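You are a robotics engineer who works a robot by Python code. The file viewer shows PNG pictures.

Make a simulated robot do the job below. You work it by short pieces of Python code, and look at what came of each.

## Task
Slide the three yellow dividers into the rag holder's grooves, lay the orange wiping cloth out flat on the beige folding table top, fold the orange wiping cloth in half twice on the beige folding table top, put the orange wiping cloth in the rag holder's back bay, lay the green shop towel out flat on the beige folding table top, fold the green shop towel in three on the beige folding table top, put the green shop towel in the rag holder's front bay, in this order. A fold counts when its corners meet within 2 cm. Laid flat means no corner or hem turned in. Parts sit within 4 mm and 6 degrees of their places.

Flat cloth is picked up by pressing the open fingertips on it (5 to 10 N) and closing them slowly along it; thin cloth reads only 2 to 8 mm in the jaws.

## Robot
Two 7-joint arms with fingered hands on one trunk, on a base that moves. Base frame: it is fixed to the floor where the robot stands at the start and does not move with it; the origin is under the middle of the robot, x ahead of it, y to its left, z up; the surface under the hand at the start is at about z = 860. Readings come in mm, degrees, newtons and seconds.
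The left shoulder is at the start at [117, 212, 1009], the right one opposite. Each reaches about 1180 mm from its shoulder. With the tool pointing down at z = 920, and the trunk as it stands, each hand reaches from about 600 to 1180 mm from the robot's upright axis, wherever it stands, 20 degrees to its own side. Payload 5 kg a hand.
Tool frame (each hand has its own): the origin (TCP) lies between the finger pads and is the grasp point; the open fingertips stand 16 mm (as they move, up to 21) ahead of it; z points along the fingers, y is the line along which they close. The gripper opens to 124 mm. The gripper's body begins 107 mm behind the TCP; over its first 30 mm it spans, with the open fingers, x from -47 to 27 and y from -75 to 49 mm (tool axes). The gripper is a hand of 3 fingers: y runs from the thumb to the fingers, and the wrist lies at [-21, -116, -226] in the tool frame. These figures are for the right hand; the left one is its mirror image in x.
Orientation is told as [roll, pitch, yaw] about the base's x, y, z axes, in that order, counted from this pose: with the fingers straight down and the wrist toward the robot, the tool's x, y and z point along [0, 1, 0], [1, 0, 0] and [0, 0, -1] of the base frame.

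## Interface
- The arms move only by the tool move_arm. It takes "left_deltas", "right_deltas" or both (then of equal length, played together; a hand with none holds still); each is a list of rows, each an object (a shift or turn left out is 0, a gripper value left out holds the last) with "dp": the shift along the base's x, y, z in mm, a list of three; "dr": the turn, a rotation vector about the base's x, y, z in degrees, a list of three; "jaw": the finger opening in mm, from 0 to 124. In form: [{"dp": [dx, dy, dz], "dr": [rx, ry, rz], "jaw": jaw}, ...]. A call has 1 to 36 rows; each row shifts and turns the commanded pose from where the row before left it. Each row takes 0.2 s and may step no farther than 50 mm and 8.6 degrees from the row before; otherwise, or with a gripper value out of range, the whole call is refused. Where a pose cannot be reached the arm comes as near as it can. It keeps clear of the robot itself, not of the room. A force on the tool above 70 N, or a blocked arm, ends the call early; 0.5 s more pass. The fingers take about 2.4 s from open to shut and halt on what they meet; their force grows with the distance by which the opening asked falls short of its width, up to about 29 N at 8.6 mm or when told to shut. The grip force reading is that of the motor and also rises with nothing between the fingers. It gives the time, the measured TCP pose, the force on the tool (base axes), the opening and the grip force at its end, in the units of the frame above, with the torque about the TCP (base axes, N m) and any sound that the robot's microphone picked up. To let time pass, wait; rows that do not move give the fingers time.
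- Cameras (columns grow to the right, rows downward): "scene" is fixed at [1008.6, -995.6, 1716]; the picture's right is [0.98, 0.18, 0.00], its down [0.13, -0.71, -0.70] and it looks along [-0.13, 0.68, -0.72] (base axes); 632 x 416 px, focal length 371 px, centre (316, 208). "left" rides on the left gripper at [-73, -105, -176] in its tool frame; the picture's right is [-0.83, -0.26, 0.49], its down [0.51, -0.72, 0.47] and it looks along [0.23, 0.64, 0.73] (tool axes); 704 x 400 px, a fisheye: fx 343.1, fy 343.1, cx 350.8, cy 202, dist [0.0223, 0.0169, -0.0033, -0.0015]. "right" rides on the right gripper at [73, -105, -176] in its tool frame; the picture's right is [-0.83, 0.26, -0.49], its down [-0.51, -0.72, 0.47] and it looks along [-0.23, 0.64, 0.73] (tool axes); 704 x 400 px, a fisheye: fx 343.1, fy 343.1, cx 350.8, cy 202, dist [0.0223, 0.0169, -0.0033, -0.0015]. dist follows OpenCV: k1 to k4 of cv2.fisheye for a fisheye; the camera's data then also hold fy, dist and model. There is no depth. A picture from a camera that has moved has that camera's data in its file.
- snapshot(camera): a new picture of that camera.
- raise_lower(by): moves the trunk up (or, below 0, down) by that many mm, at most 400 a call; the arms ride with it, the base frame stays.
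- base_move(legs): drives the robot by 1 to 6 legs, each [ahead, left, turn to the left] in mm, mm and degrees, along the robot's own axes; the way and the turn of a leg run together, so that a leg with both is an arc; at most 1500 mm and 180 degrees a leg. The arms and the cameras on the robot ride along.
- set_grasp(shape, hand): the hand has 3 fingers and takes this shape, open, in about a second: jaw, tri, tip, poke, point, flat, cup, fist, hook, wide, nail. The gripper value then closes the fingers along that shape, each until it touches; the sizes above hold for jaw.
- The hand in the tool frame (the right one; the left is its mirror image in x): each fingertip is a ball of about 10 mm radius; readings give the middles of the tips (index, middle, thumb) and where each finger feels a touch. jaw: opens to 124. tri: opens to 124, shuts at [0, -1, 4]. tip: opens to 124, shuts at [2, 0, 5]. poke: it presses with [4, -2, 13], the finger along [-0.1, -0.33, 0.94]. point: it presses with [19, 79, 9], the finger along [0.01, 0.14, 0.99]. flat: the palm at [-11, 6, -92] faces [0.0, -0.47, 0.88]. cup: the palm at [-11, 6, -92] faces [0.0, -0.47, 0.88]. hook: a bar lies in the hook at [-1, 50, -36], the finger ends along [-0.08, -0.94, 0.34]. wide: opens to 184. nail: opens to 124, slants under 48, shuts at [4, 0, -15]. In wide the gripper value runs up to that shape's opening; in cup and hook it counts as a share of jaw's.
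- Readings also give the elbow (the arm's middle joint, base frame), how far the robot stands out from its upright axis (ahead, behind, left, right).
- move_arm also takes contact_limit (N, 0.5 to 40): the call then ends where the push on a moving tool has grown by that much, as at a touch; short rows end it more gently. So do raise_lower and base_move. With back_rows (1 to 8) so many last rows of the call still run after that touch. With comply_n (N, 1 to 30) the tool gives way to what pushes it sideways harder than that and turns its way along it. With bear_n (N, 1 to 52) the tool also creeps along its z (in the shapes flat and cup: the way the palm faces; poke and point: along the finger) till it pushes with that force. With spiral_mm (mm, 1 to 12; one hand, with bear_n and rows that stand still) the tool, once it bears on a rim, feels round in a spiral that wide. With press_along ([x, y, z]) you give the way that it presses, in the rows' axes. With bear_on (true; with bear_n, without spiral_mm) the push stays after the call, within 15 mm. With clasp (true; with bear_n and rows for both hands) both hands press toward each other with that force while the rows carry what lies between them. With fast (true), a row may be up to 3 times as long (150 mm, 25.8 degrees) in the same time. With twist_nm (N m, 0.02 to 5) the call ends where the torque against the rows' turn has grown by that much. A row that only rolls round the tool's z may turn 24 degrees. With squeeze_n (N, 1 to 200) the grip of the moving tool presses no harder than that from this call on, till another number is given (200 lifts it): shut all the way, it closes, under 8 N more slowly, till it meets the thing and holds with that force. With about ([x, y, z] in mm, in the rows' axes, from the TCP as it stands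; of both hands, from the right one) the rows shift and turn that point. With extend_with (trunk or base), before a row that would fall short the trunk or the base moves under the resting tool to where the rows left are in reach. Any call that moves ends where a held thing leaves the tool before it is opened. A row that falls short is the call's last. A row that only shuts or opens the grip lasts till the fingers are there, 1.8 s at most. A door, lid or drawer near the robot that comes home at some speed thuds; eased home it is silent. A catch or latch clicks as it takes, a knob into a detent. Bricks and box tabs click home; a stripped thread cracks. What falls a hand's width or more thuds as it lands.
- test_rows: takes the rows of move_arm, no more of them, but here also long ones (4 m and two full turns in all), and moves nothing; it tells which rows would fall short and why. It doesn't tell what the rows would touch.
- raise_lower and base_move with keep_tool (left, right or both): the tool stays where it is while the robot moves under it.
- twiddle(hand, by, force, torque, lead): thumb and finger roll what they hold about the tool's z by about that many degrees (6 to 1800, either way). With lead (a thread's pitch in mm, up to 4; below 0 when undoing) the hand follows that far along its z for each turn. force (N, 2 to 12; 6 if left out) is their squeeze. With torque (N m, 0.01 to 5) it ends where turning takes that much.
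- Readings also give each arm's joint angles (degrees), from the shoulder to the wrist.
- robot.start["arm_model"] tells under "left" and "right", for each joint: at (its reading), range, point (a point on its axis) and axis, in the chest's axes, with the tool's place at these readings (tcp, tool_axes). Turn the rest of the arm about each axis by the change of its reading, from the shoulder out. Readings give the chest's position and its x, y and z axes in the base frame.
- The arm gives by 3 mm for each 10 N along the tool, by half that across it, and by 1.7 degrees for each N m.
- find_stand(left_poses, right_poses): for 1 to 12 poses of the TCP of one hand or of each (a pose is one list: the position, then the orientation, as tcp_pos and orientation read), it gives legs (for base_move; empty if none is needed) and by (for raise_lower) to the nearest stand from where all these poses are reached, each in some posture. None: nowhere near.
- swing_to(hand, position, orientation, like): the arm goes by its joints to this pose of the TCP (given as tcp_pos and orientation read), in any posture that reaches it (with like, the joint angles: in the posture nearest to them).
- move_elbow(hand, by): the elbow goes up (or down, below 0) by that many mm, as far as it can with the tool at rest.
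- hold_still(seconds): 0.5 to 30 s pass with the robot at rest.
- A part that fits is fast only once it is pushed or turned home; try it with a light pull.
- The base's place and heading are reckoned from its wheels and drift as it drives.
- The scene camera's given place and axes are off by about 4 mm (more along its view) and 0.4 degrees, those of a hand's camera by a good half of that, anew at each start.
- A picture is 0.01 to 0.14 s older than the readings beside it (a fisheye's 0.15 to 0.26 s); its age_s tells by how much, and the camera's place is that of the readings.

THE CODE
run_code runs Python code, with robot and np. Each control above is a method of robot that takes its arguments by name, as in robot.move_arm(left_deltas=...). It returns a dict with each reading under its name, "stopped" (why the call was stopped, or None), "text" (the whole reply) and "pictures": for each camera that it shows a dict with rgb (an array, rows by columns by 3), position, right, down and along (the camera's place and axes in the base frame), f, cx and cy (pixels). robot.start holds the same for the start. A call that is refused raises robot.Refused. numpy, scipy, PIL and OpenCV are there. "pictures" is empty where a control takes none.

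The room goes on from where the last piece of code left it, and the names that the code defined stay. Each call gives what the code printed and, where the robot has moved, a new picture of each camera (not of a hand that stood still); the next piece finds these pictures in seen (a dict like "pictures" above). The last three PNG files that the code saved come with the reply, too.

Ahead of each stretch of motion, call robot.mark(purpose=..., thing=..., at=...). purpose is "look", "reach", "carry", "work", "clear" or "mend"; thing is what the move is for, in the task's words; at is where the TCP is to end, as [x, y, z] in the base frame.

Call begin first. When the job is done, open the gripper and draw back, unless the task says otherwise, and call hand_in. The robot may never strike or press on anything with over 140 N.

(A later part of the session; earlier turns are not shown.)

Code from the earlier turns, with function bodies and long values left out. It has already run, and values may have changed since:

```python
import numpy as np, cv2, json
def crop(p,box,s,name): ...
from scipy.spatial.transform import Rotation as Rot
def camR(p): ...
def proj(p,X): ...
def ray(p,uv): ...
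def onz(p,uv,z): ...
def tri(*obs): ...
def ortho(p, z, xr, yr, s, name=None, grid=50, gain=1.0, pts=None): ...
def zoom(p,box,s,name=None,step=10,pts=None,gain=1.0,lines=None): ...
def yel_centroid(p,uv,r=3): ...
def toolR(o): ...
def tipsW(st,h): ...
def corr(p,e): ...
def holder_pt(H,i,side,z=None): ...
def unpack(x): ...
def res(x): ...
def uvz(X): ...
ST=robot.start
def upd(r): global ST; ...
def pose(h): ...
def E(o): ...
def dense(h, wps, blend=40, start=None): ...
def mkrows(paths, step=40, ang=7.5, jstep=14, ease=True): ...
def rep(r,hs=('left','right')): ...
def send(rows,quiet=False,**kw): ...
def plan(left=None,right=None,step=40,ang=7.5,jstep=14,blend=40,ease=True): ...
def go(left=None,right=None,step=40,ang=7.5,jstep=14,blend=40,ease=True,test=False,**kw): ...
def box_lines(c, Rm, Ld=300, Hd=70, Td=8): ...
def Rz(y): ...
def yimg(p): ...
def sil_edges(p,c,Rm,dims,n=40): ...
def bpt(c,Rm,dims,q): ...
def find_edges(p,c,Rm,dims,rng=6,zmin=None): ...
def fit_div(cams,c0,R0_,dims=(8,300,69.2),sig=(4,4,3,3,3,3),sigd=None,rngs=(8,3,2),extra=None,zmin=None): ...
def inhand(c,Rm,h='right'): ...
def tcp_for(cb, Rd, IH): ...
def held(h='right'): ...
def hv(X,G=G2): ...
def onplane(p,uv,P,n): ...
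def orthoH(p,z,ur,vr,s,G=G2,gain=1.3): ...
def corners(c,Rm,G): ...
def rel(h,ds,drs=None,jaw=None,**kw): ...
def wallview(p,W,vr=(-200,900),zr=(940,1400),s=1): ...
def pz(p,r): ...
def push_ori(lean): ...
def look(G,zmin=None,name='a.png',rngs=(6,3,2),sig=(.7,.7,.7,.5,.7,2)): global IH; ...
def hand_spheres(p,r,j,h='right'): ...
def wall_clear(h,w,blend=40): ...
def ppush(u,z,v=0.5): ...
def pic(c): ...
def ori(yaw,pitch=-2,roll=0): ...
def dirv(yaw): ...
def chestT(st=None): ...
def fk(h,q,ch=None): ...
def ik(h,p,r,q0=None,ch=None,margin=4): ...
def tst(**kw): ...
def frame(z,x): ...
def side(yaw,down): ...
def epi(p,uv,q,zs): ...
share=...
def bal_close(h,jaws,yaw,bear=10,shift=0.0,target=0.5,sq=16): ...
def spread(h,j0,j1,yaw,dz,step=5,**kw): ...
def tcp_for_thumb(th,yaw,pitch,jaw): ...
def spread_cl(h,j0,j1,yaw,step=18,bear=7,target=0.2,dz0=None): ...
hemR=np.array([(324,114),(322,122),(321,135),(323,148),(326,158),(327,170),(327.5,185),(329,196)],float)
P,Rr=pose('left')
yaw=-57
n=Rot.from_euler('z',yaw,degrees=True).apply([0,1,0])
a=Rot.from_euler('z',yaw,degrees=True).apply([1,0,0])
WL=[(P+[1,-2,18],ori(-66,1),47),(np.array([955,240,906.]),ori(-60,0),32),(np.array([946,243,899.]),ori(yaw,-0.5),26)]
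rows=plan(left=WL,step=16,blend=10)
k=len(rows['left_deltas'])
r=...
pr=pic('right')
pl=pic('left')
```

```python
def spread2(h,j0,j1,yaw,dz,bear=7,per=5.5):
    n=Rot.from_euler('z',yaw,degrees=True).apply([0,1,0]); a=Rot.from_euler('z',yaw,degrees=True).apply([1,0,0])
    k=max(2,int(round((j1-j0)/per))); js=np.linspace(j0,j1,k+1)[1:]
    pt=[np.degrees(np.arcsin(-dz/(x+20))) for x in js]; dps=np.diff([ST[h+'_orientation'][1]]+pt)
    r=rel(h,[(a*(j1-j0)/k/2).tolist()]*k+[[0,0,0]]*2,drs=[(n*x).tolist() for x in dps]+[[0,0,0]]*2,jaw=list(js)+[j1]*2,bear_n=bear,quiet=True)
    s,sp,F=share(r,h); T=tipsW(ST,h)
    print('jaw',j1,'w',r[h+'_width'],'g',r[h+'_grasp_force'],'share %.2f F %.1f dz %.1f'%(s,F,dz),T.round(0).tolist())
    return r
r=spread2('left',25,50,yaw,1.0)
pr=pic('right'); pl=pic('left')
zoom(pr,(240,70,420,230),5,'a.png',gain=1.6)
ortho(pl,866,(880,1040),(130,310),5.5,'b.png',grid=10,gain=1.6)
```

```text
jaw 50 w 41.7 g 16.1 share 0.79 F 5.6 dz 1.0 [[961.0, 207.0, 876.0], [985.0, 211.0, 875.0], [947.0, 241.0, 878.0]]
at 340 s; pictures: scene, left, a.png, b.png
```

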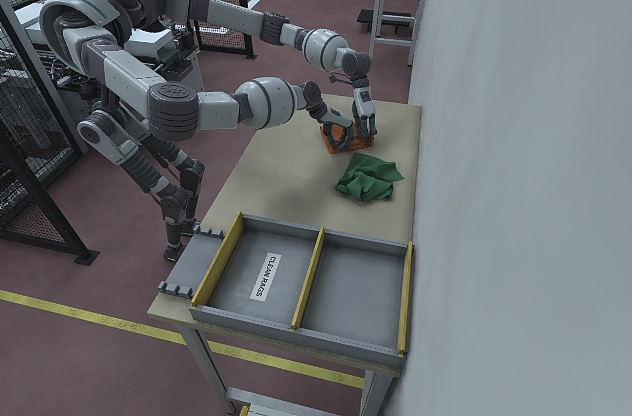

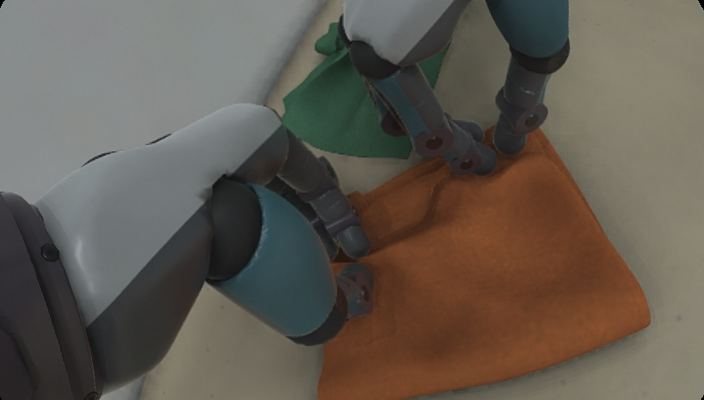

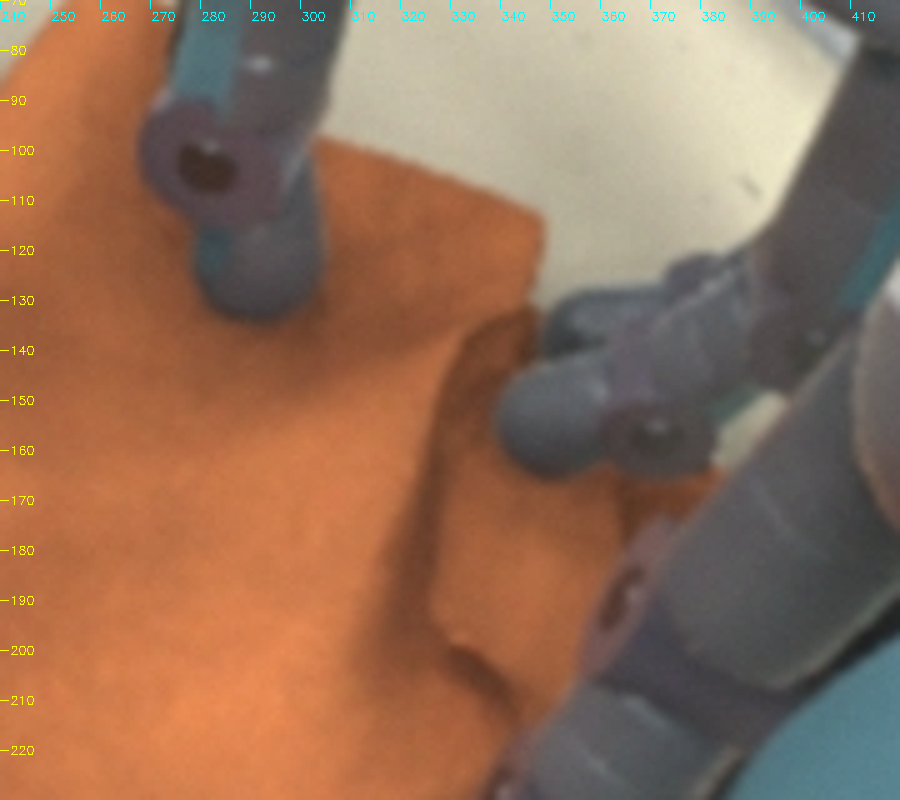

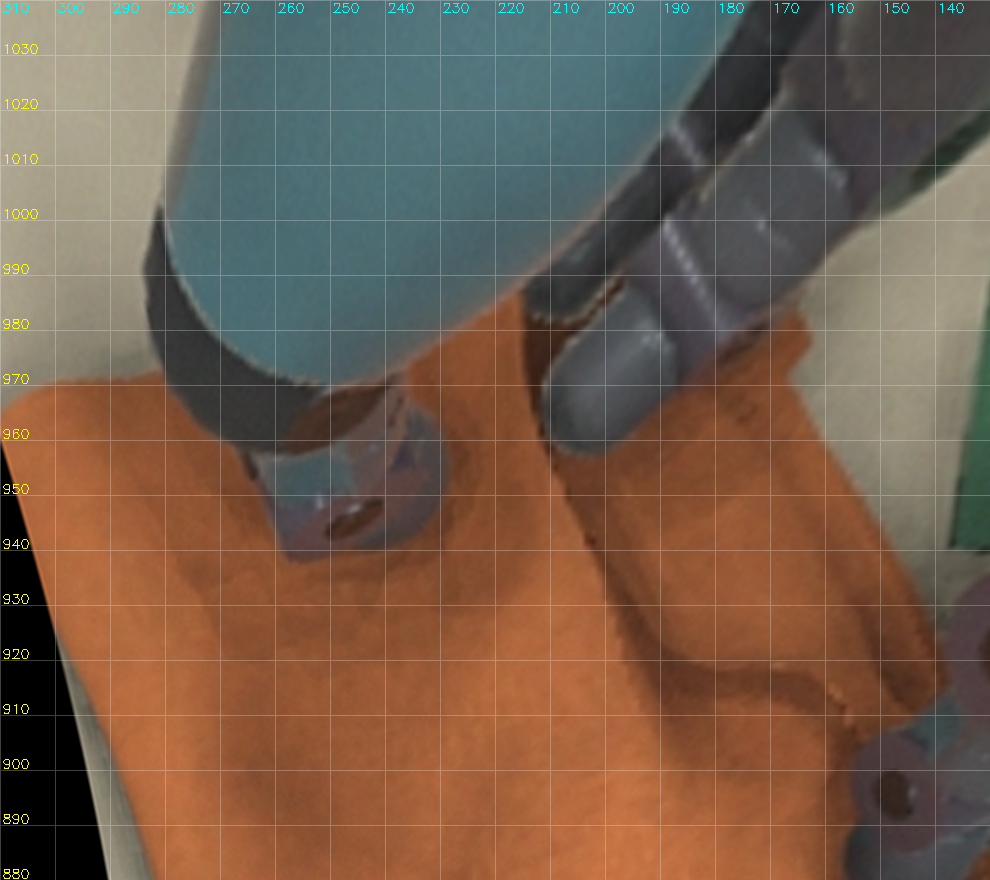

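```python
print(r['text'])
s=robot.snapshot(camera='left'); print(s['text'][:600]); print([k for k in s.keys()])
r=upd(robot.hold_still(seconds=1.0)); print(r['text'][:420])
print(tipsW(ST,'left').round(1))
pr=pic('right'); pl=pic('left')
zoom(pr,(140,20,420,260),3.6,'a.png',gain=1.6)
ortho(pl,866,(880,1040),(130,310),5.5,'b.png',grid=10,gain=1.6)
```

```text
clock: 339.7
left_tcp_pos: [955.8, 229.7, 877.4]
left_orientation: [-0.1, -1.4, -57.0]
left_force: [0.7, -0.5, 2.6]
left_mean force: [-0.64, 0.4, 5.63]
left_ft_torque: [-0.04, -0.1, -0.01]
left_width: 41.7
left_grasp_force: 16.1
left_shape: jaw
left_fingertips: [[-7.8, 22.2, 2.1], [14.5, 31.9, 3.4], [-0.7, -14.4, -1.0]]
left_joint angles: [94.4, 23.1, -70.9, 62.9, 84.0, -54.8, -26.0]
left_elbow: [532.2, 575.2, 1108.3]
right_tcp_pos: [877.0, 140.8, 879.7]
right_orientation: [-0.2, -2.2, 19.9]
right_force: [-0.7, 0.2, 6.1]
right_mean force: [0.18, 0.05, 5.29]
right_ft_torque: [0.02, 0.03, 0.02]
right_width: 4.5
right_grasp_force: 0.6
right_shape: jaw
right_fingertips: [[8.8, 7.5, 4.3], [-16.4, 9.4, 5.1], [-0.3, -13.6, 2.5]]
right_joint angles: [109.7, 36.9, -101.6, 93.3, -127.5, 47.5, -125.9]
right_elbow: [509.7, -262.0, 1214.4]
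left joints allow a turn about the tool's z of: [50.0, -150.0]
trunk travel left (down, up): [-454.0, 109.0]
robot x, y, heading: [36.8, 205.2, 0.4]
stands out: [982.0, 260.0, 462.0, 558.0]
chest position: [87.1, 205.0, 1269.8]
chest axes: [[0.9048, 0.0058, -0.4259], [-0.0064, 1.0, 0.0], [0.4259, 0.0027, 0.9048]]
taken
['stopped', 'text', 'taken', 'pictures']
clock: 341.6
left_tcp_pos: [954.0, 230.0, 879.7]
left_orientation: [0.0, -1.5, -57.0]
left_force: [0.5, -0.8, 6.0]
left_mean force: [0.3, -0.65, 5.47]
left_ft_torque: [-0.06, -0.06, -0.01]
left_width: 27.3
left_grasp_force: 1.1
left_shape: jaw
left_fingertips: [[-7.9, 22.1, 5.1], [15.3, 26.0, 5.6], [-0.5, -21.2, 2.8]]
left_joint angles: [94.4, 23.2, -70.9, 63.0, 84.0, -54.8, -25.9]
left_elbow: [533.6, 575.8, 1114.7]

[[959.5 207.1 875.2]
 [981.1 216.4 874.8]
 [942.1 247.4 876.3]]
at 342 s; pictures: scene, left, a.png, b.png
```

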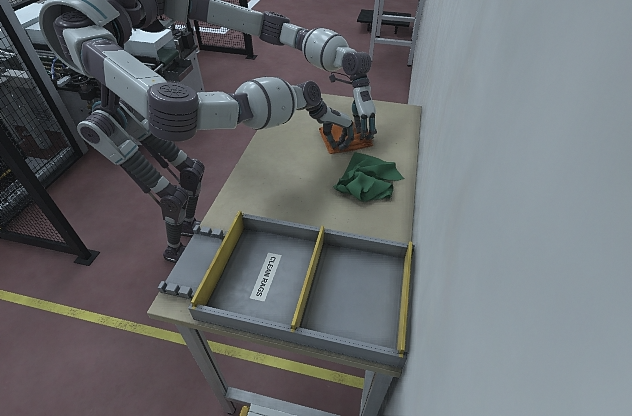

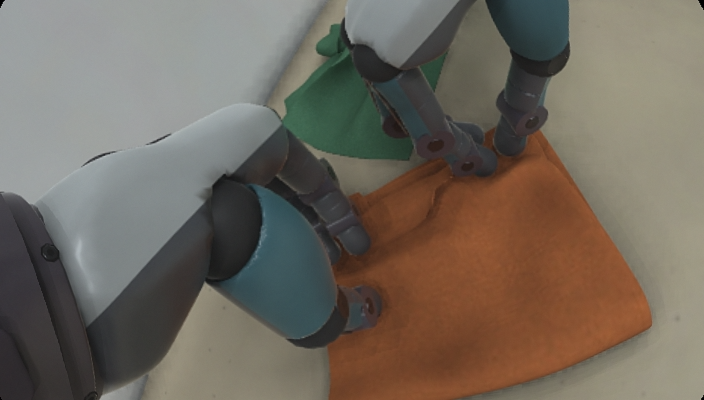

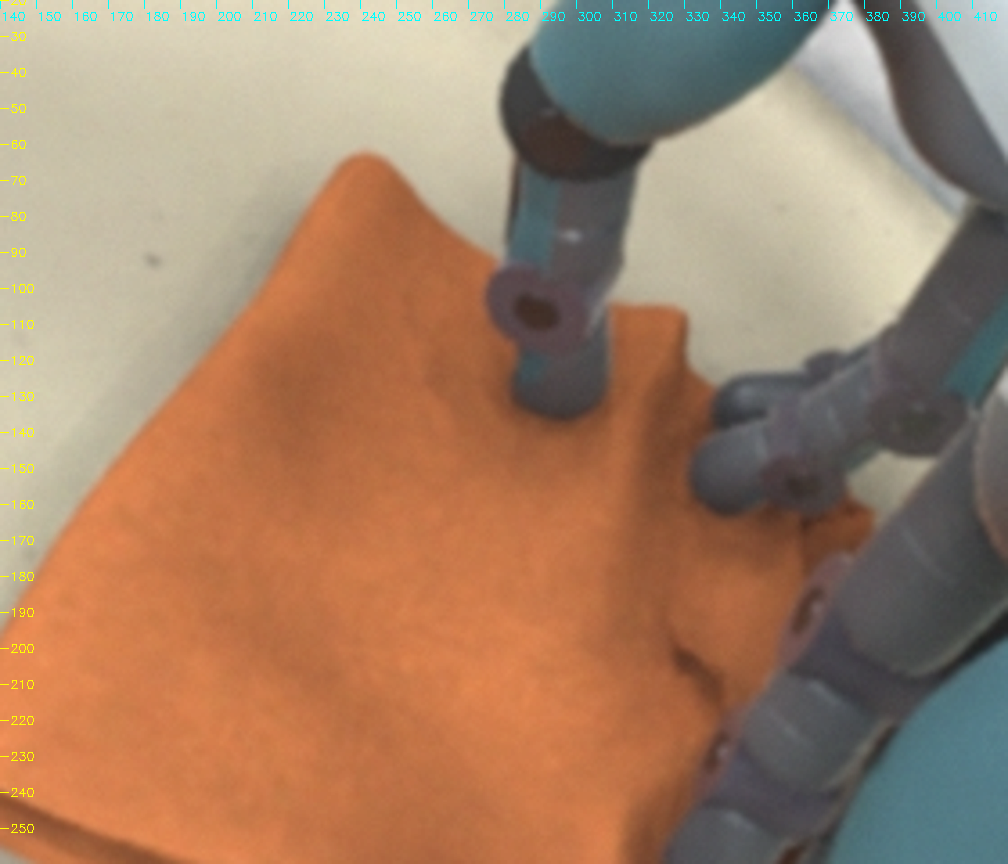

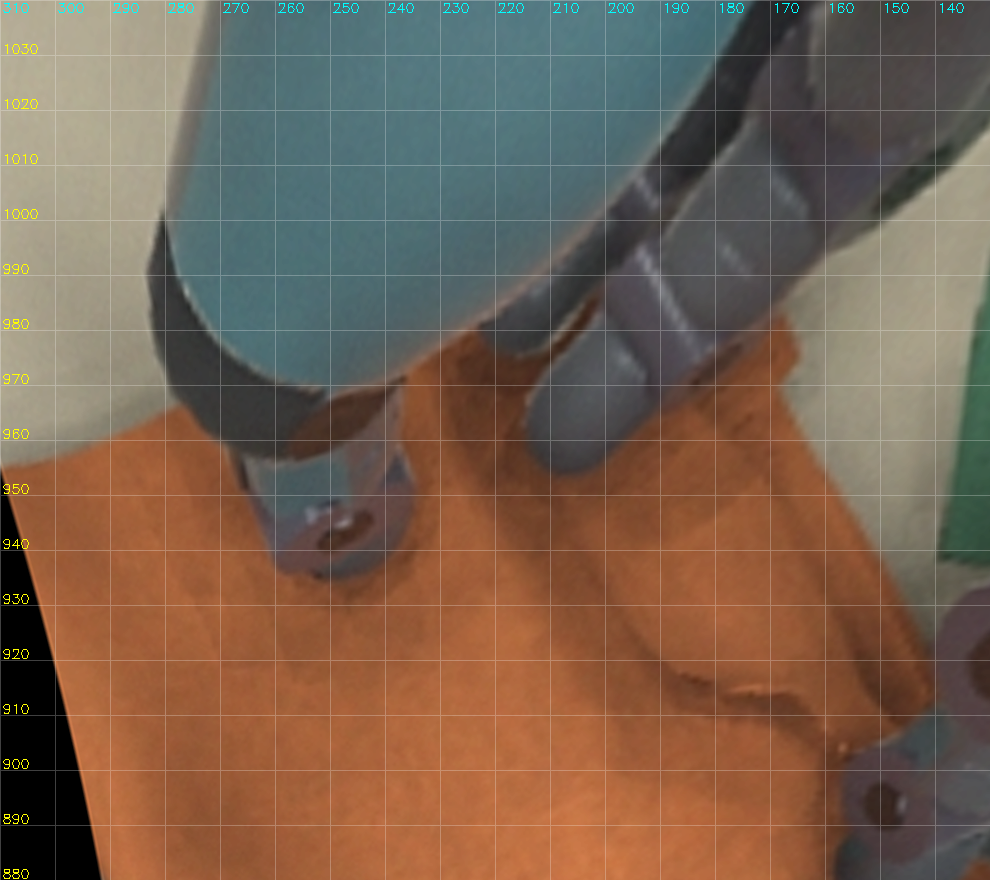

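```python
P,Rr=pose('left')
WL=[(P+[0,0,22],ori(-56,-2),27),(np.array([940,270,912.]),ori(-40,-6),16),(np.array([930,292,898.]),ori(-28,-10),8)]
r=tst(left=WL,step=20,blend=10)
if 'every row' in r['text']:
    robot.mark(purpose='mend',thing='orange wiping cloth',at=[930,292,882])
    r=go(left=WL,step=20,blend=10)
    print(tipsW(ST,'left').round(1))
    pl=pic('left'); pr=pic('right')
    ortho(pr,868,(770,1030),(70,360),3.5,'a.png',grid=20,gain=1.5)
    ortho(pl,868,(770,1030),(70,360),3.5,'b.png',grid=20,gain=1.5)
```

```text
7 rows: every row is in reach
left [932.8, 292.2, 893.1] [0.0, -9.4, -27.7] F [0.0, -0.4, 0.9] T [-0.02, 0.0, -0.05] w 6.6 g 0.1
  | left joints allow a turn about the tool's z of: [130.0, -170.0]
[[941.  279.4 890.1]
 [951.8 300.2 890.1]
 [920.7 299.1 887.3]]
at 344 s; pictures: scene, left, a.png, b.png
```

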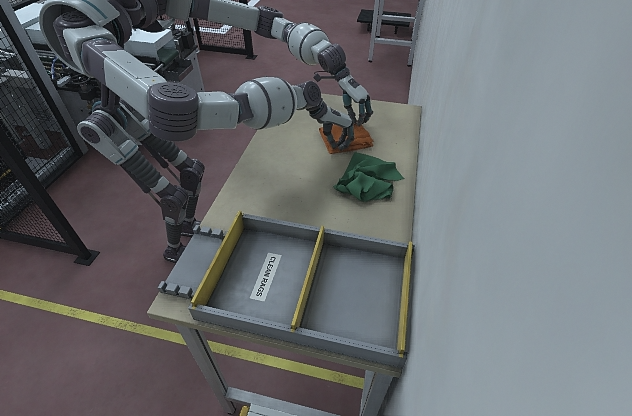

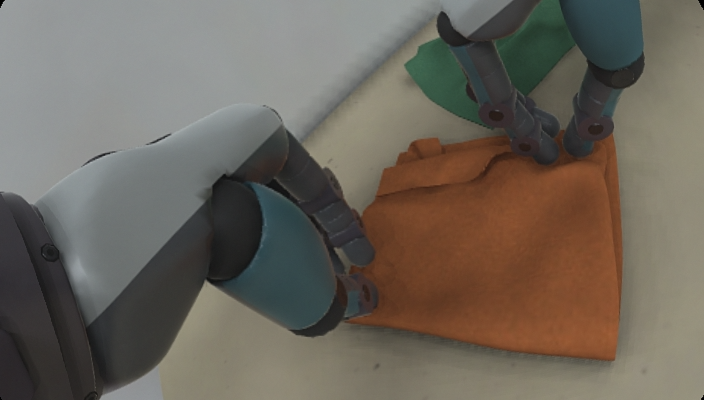

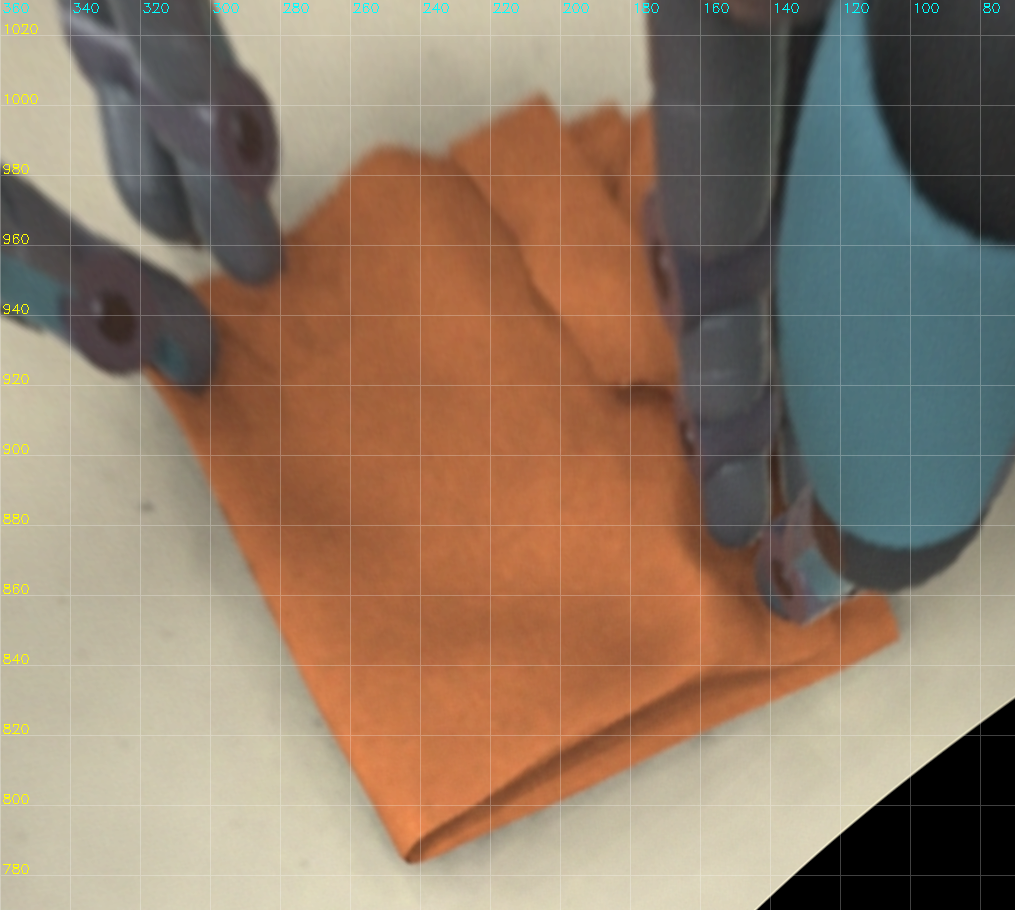

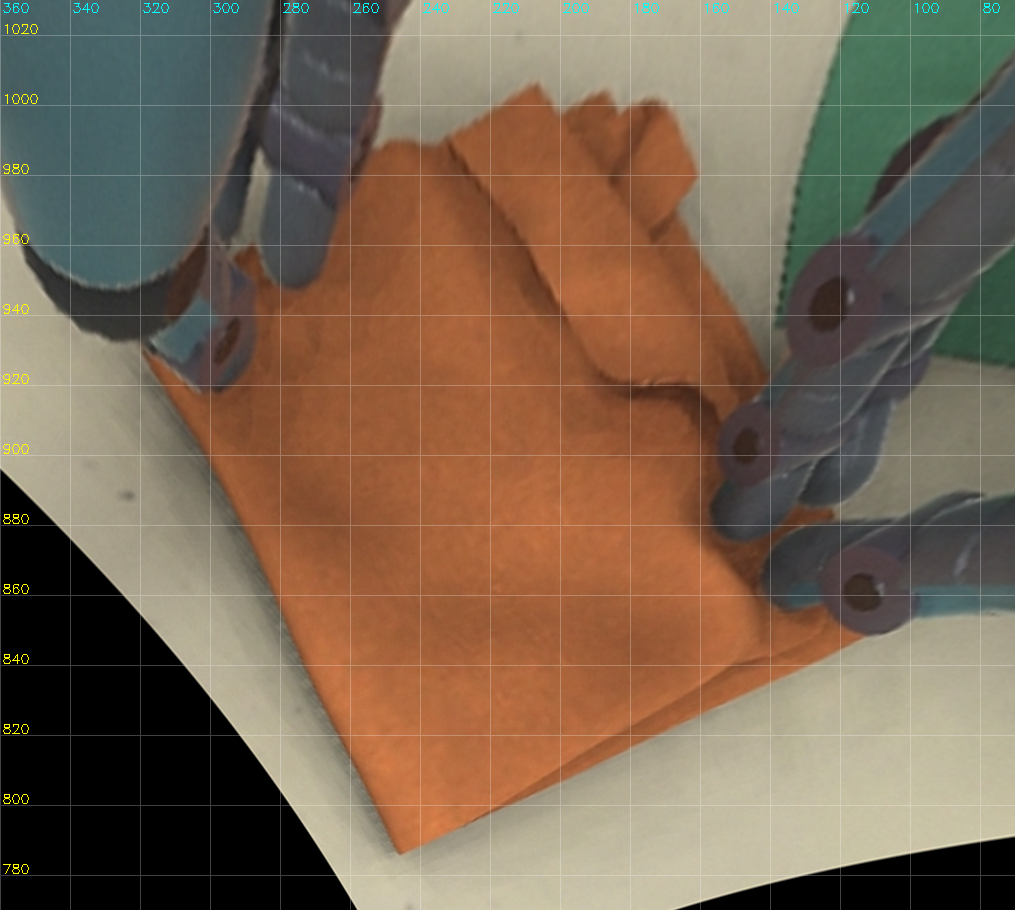

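```python
zoom(pl,(355,120,475,220),8,'a.png',gain=1.9)
zoom(pr,(310,100,400,200),9,'b.png',gain=1.7)
ps=pic('scene'); zoom(ps,(340,115,390,160),18,'c.png',gain=1.5)
```

```text
at 344 s; pictures: a.png, b.png, c.png
```

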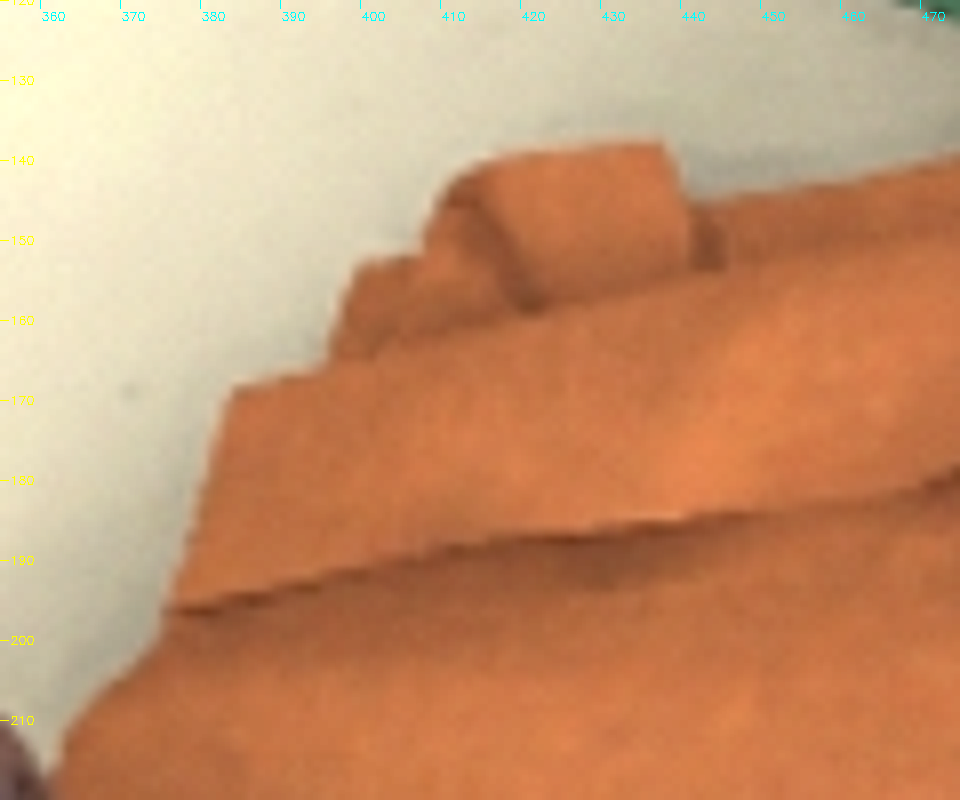

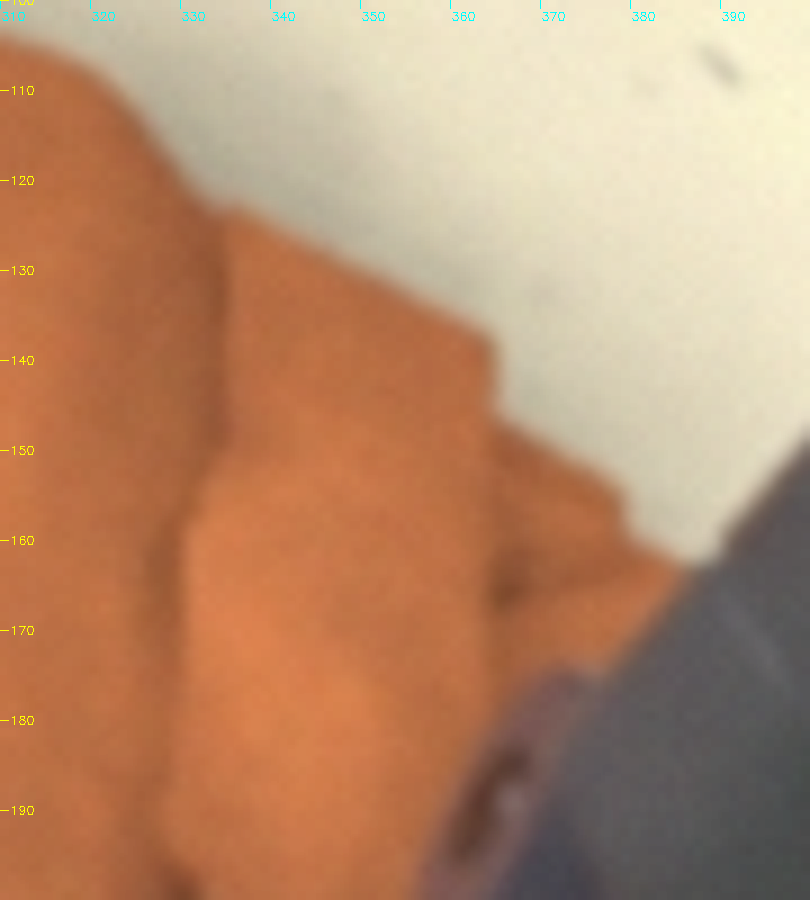

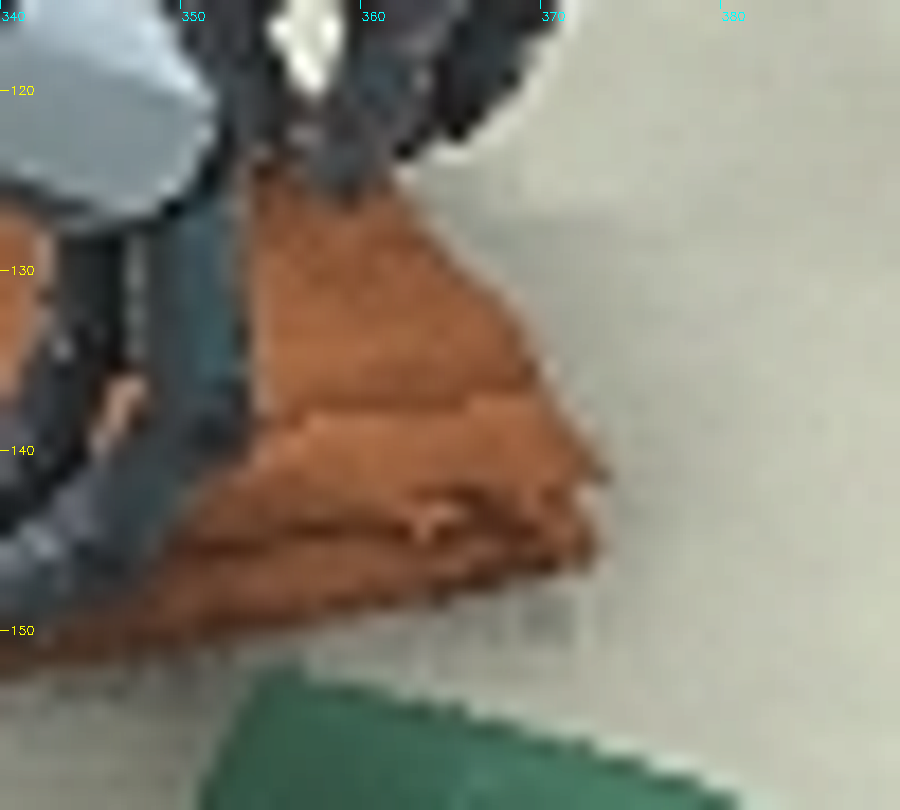

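```python
r=robot.move_arm(left_deltas=[{'dp':[-1,-1,-5]},{'dp':[0,0,-3]},{'dp':[0,0,0]},{'dp':[0,0,0]}],bear_n=7,bear_on=True); upd(r); rep(r)
nR=Rot.from_euler('z',20,degrees=True).apply([0,1,0])
robot.mark(purpose='mend',thing='orange wiping cloth',at=[873,126,881])
r=rel('right',[[0,0,1]]+[[-0.9,-3.8,0]]*4+[[0,0,0]],drs=[(nR*-6).tolist()]+[[0,0,0]]*5,bear_n=3.5)
print(tipsW(ST,'left').round(1)); print(tipsW(ST,'right').round(1))
pl=pic('left'); pr=pic('right')
ortho(pr,866,(770,1030),(70,360),3.5,'a.png',grid=20,gain=1.5)
ortho(pl,866,(770,1030),(70,360),3.5,'b.png',grid=20,gain=1.5)
```

```text
left [931.3, 289.2, 881.6] [0.0, -9.4, -27.7] F [-1.7, -0.8, 7.8] T [0.04, 0.12, 0.03] w 6.5 g 0.1
right [876.7, 140.8, 879.8] [-0.2, -2.2, 19.9] F [0.7, 0.4, 4.8] T [-0.01, -0.02, 0.04] w 4.5 g 0.3
  | left joints allow a turn about the tool's z of: [130.0, -180.0]
right [872.0, 125.8, 880.6] [-0.1, -8.0, 19.8] F [1.2, 2.2, 3.2] T [0.03, 0.04, -0.01] w 4.6 g 1.1
  | right joints allow a turn about the tool's z of: [330.0, -30.0]
[[939.8 276.1 878.5]
 [950.6 296.9 878.5]
 [919.6 295.1 876.5]]
[[877.5 137.2 876.2]
 [887.  113.8 876.9]
 [862.  122.6 877.4]]
at 347 s; pictures: scene, right, left, a.png, b.png
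```

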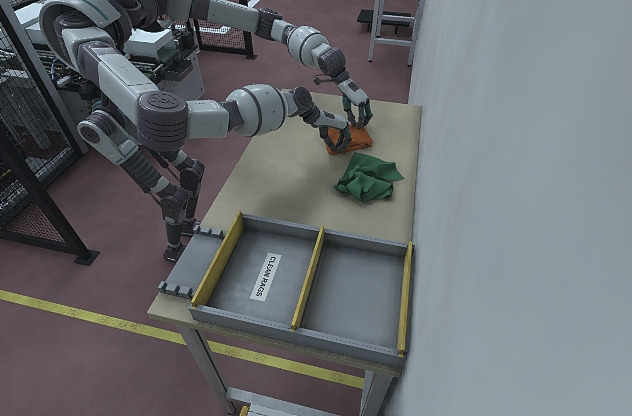

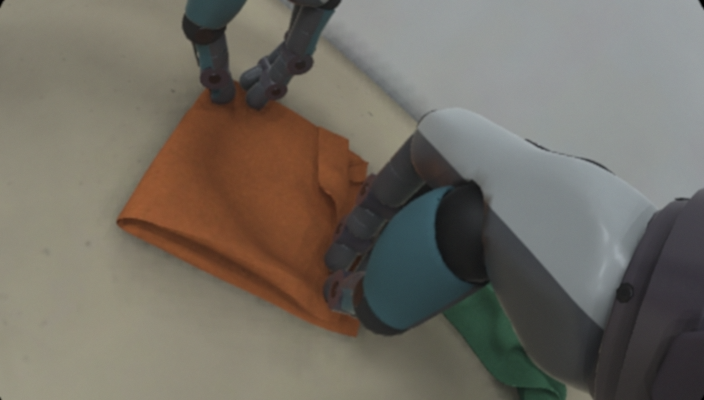

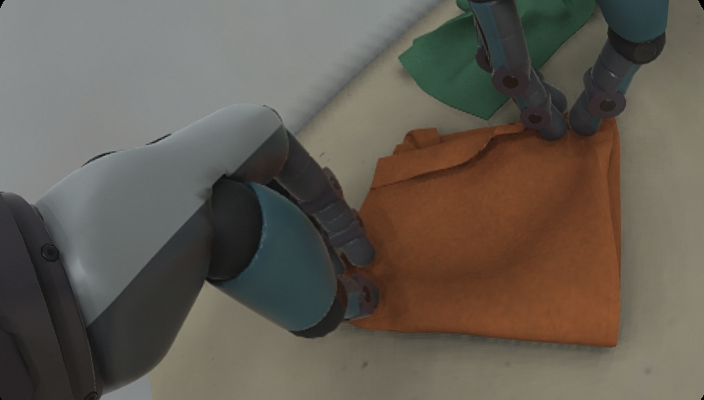

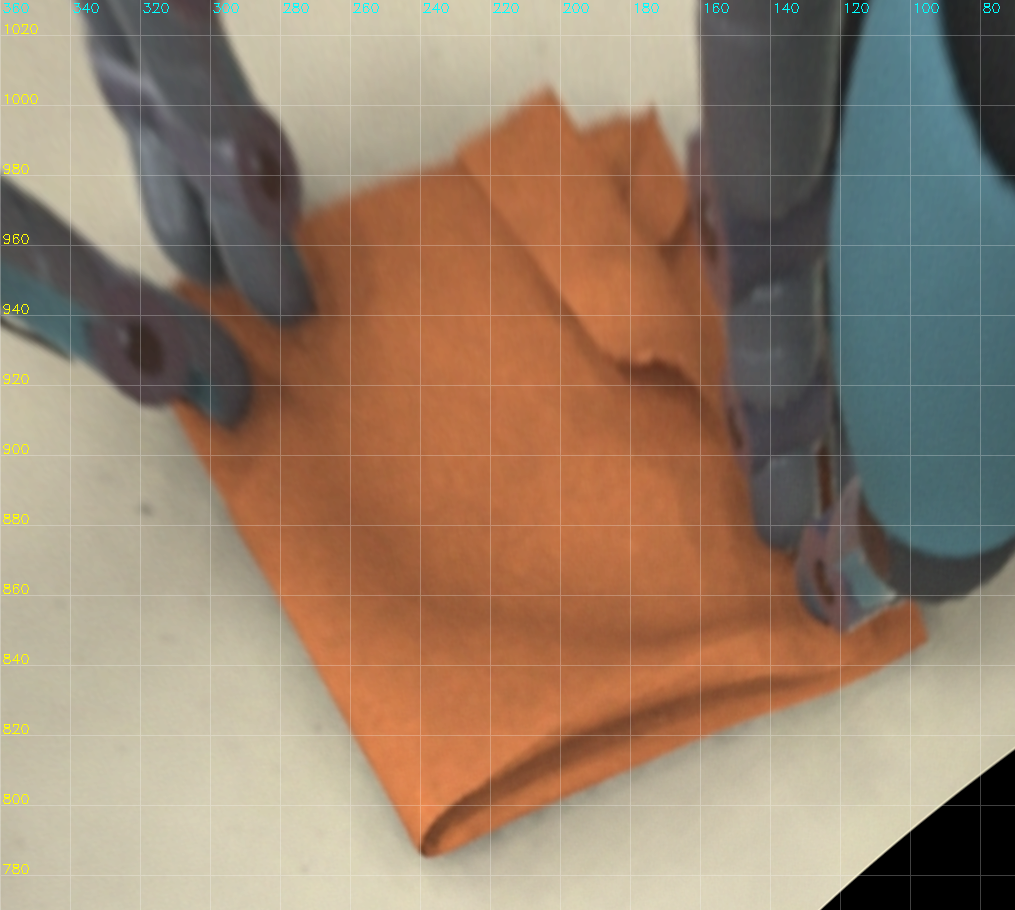

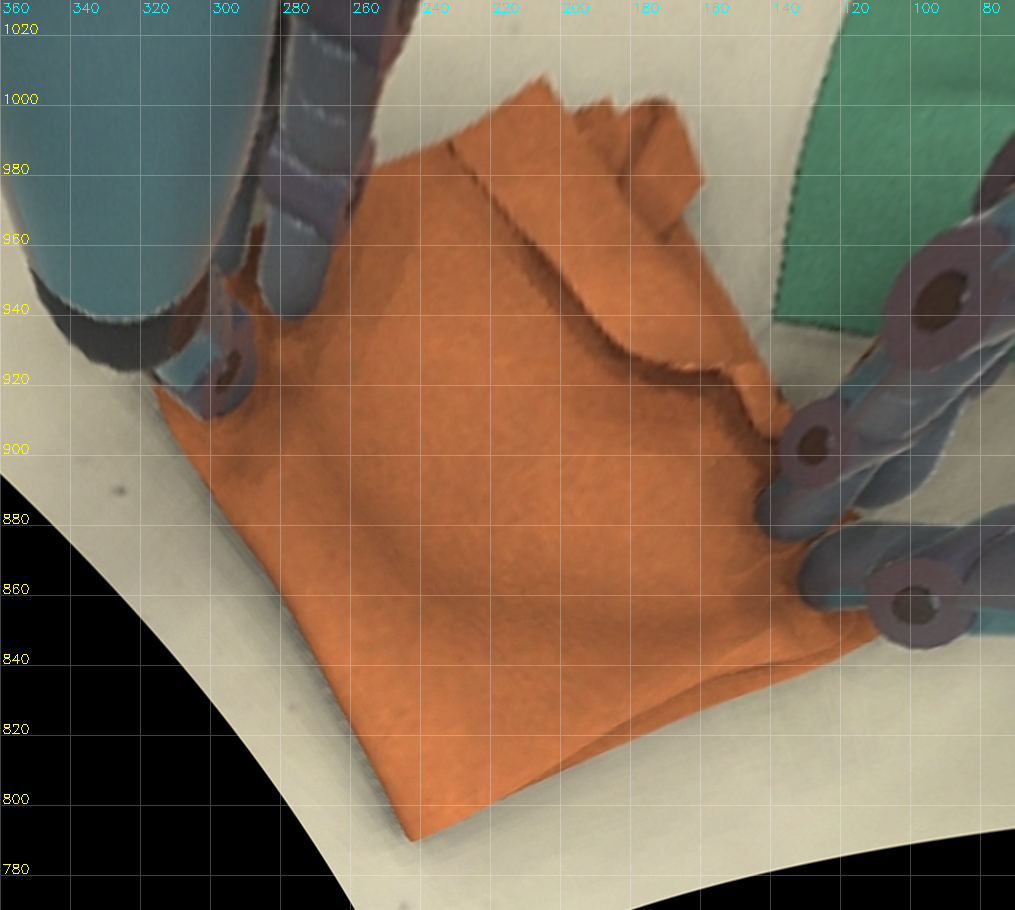

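```python
zoom(pr,(270,250,390,360),8,'a.png',gain=1.8)
zoom(pr,(305,110,395,215),9,'b.png',gain=1.8)
zoom(pl,(560,90,640,190),9,'c.png',gain=1.9)
```

```text
at 347 s; pictures: a.png, b.png, c.png
```

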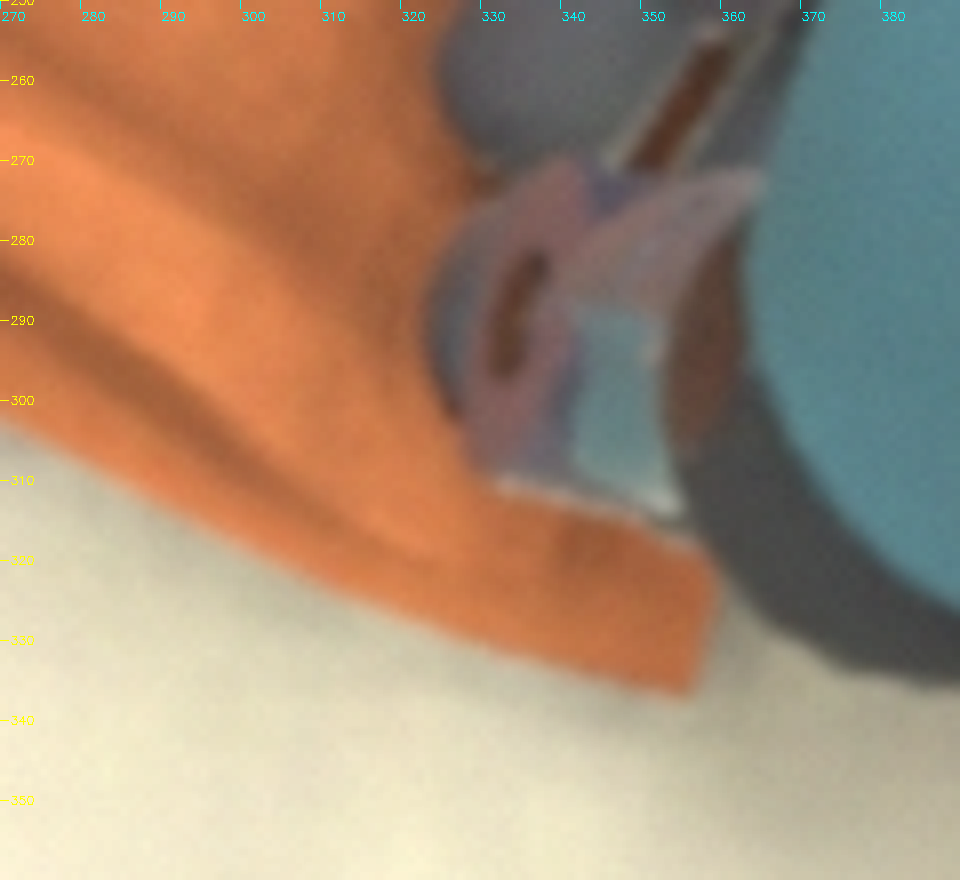

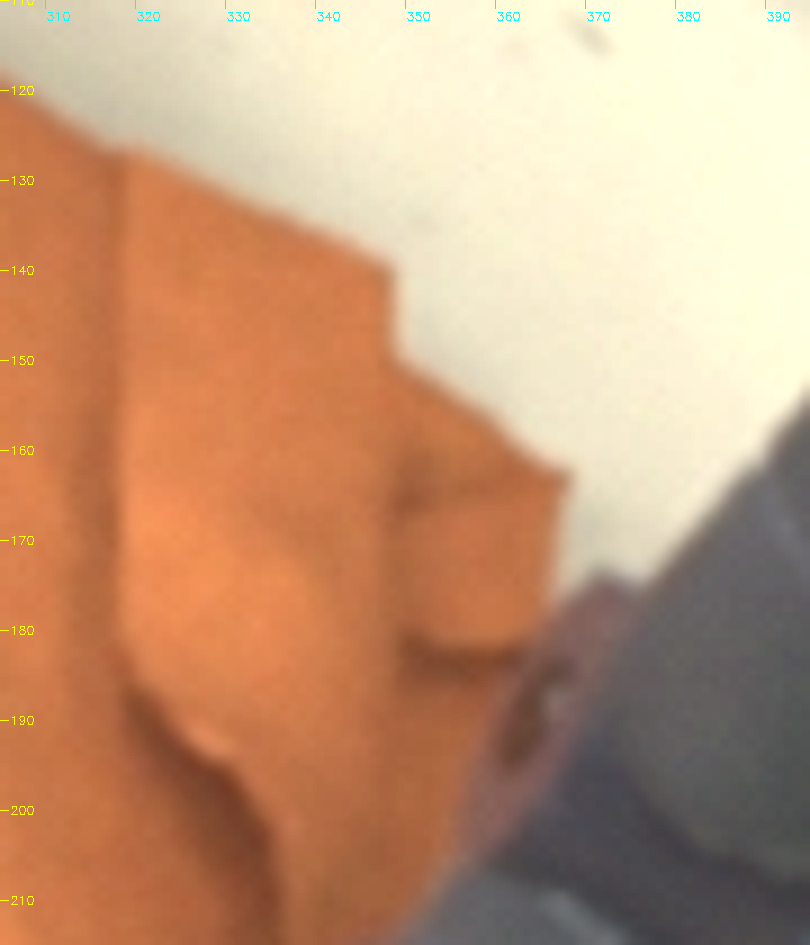

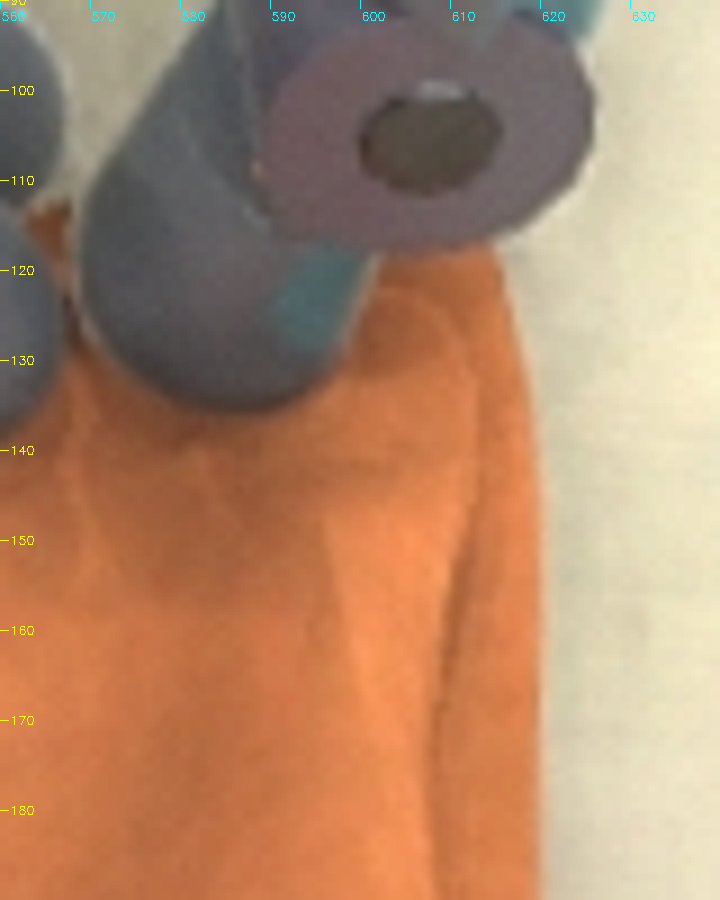

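```python
P,Rr=pose('right')
WR=[(P+[0,0,18],ori(20,-12),8),(np.array([888,100,922.]),ori(18,-40),8)]
r=tst(right=WR,step=20,blend=10)
if 'every row' in r['text']:
    robot.mark(purpose='look',thing='orange wiping cloth',at=[888,100,922])
    r=go(right=WR,step=20,blend=10)
    pl=pic('left'); pr=pic('right'); print(pr['position'])
    c=proj(pr,[850,130,868]); print(c)
    zoom(pr,(int(c[0])-110,int(c[1])-90,int(c[0])+60,int(c[1])+40),6,'a.png',gain=1.7)
    ortho(pl,866,(770,1030),(70,360),3.5,'b.png',grid=20,gain=1.5)
```

```text
7 rows: every row is in reach
right [890.9, 96.7, 921.5] [-0.4, -40.1, 18.0] F [0.0, 0.6, -0.4] T [0.0, -0.02, 0.01] w 9.2 g 0.0
  | right joints allow a turn about the tool's z of: [0.0, -40.0] / the right forearm leant on something, up to 14 N
[682.11 105.67 987.5 ]
[243.71 325.18]
at 350 s; pictures: scene, right, a.png, b.png
```

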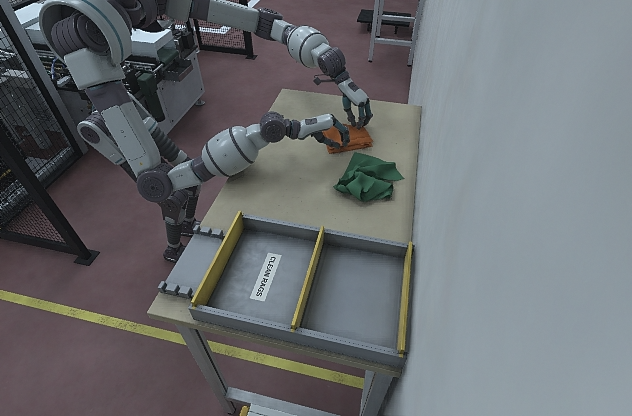

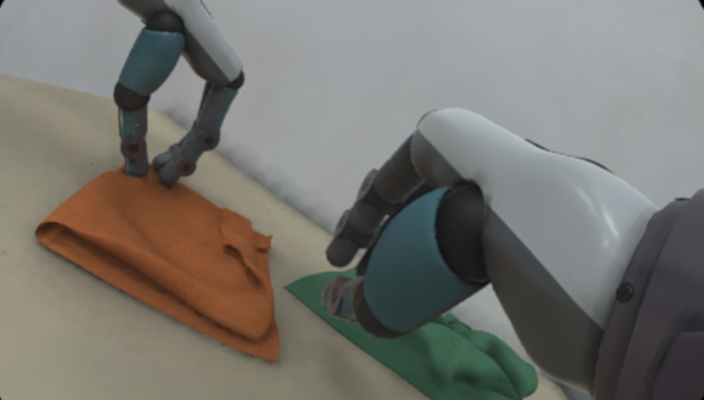

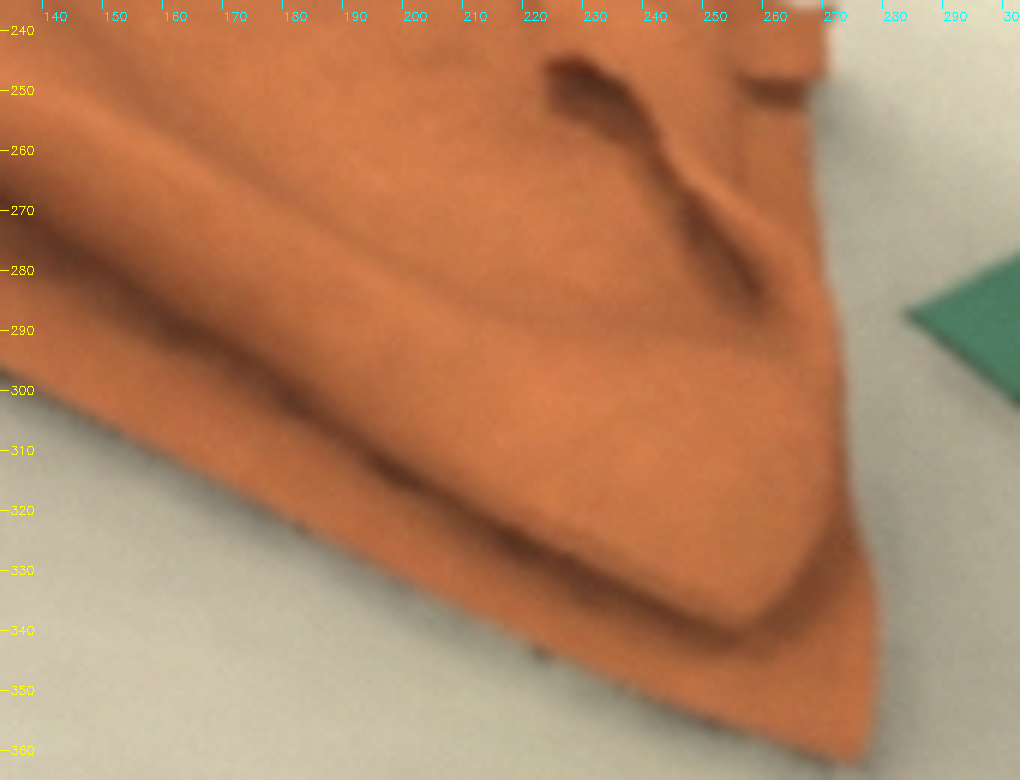

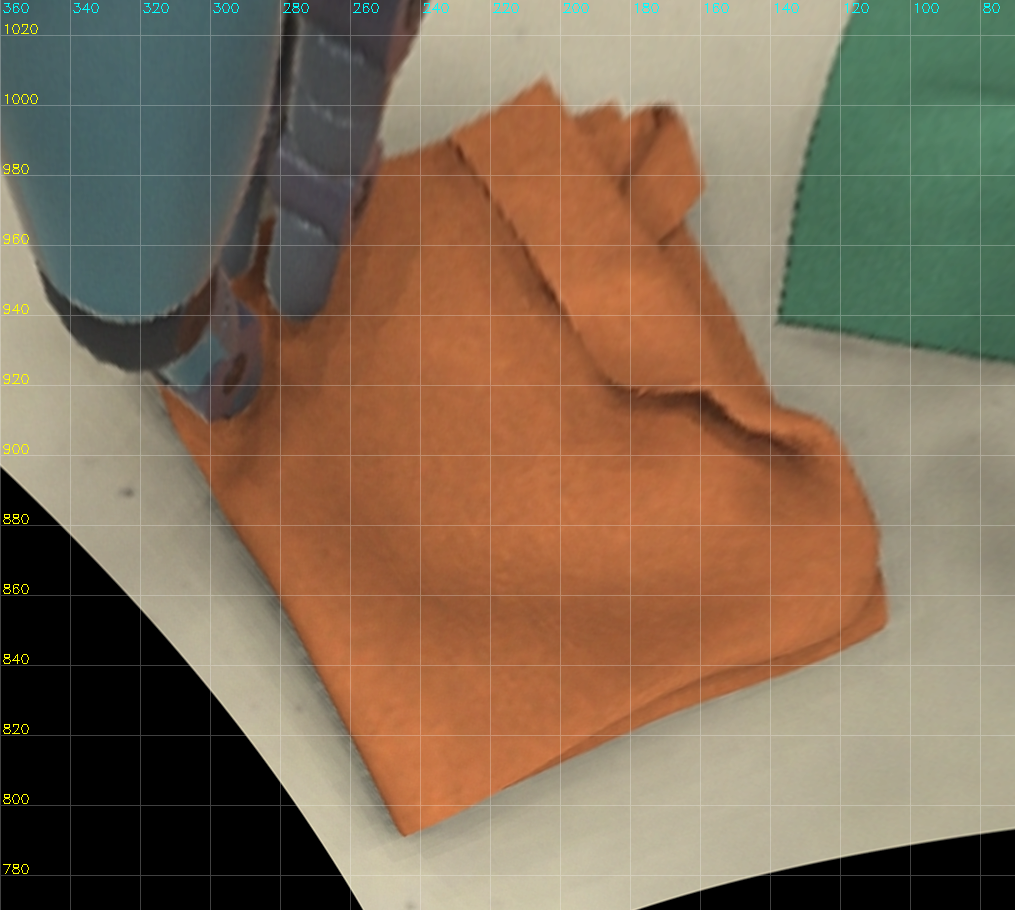

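```python
print(ST['right_elbow'],ST['right_joint angles'])
zoom(pr,(20,150,300,380),3.6,'a.png',gain=1.7)
zoom(pl,(480,100,650,200),6,'b.png',gain=1.9)
ps=pic('scene'); zoom(ps,(315,115,385,165),14,'c.png',gain=1.5)
```

```text
[297.9, -153.5, 843.8] [45.5, 19.4, -18.4, 105.0, -164.0, 40.4, -170.1]
at 350 s; pictures: a.png, b.png, c.png
```

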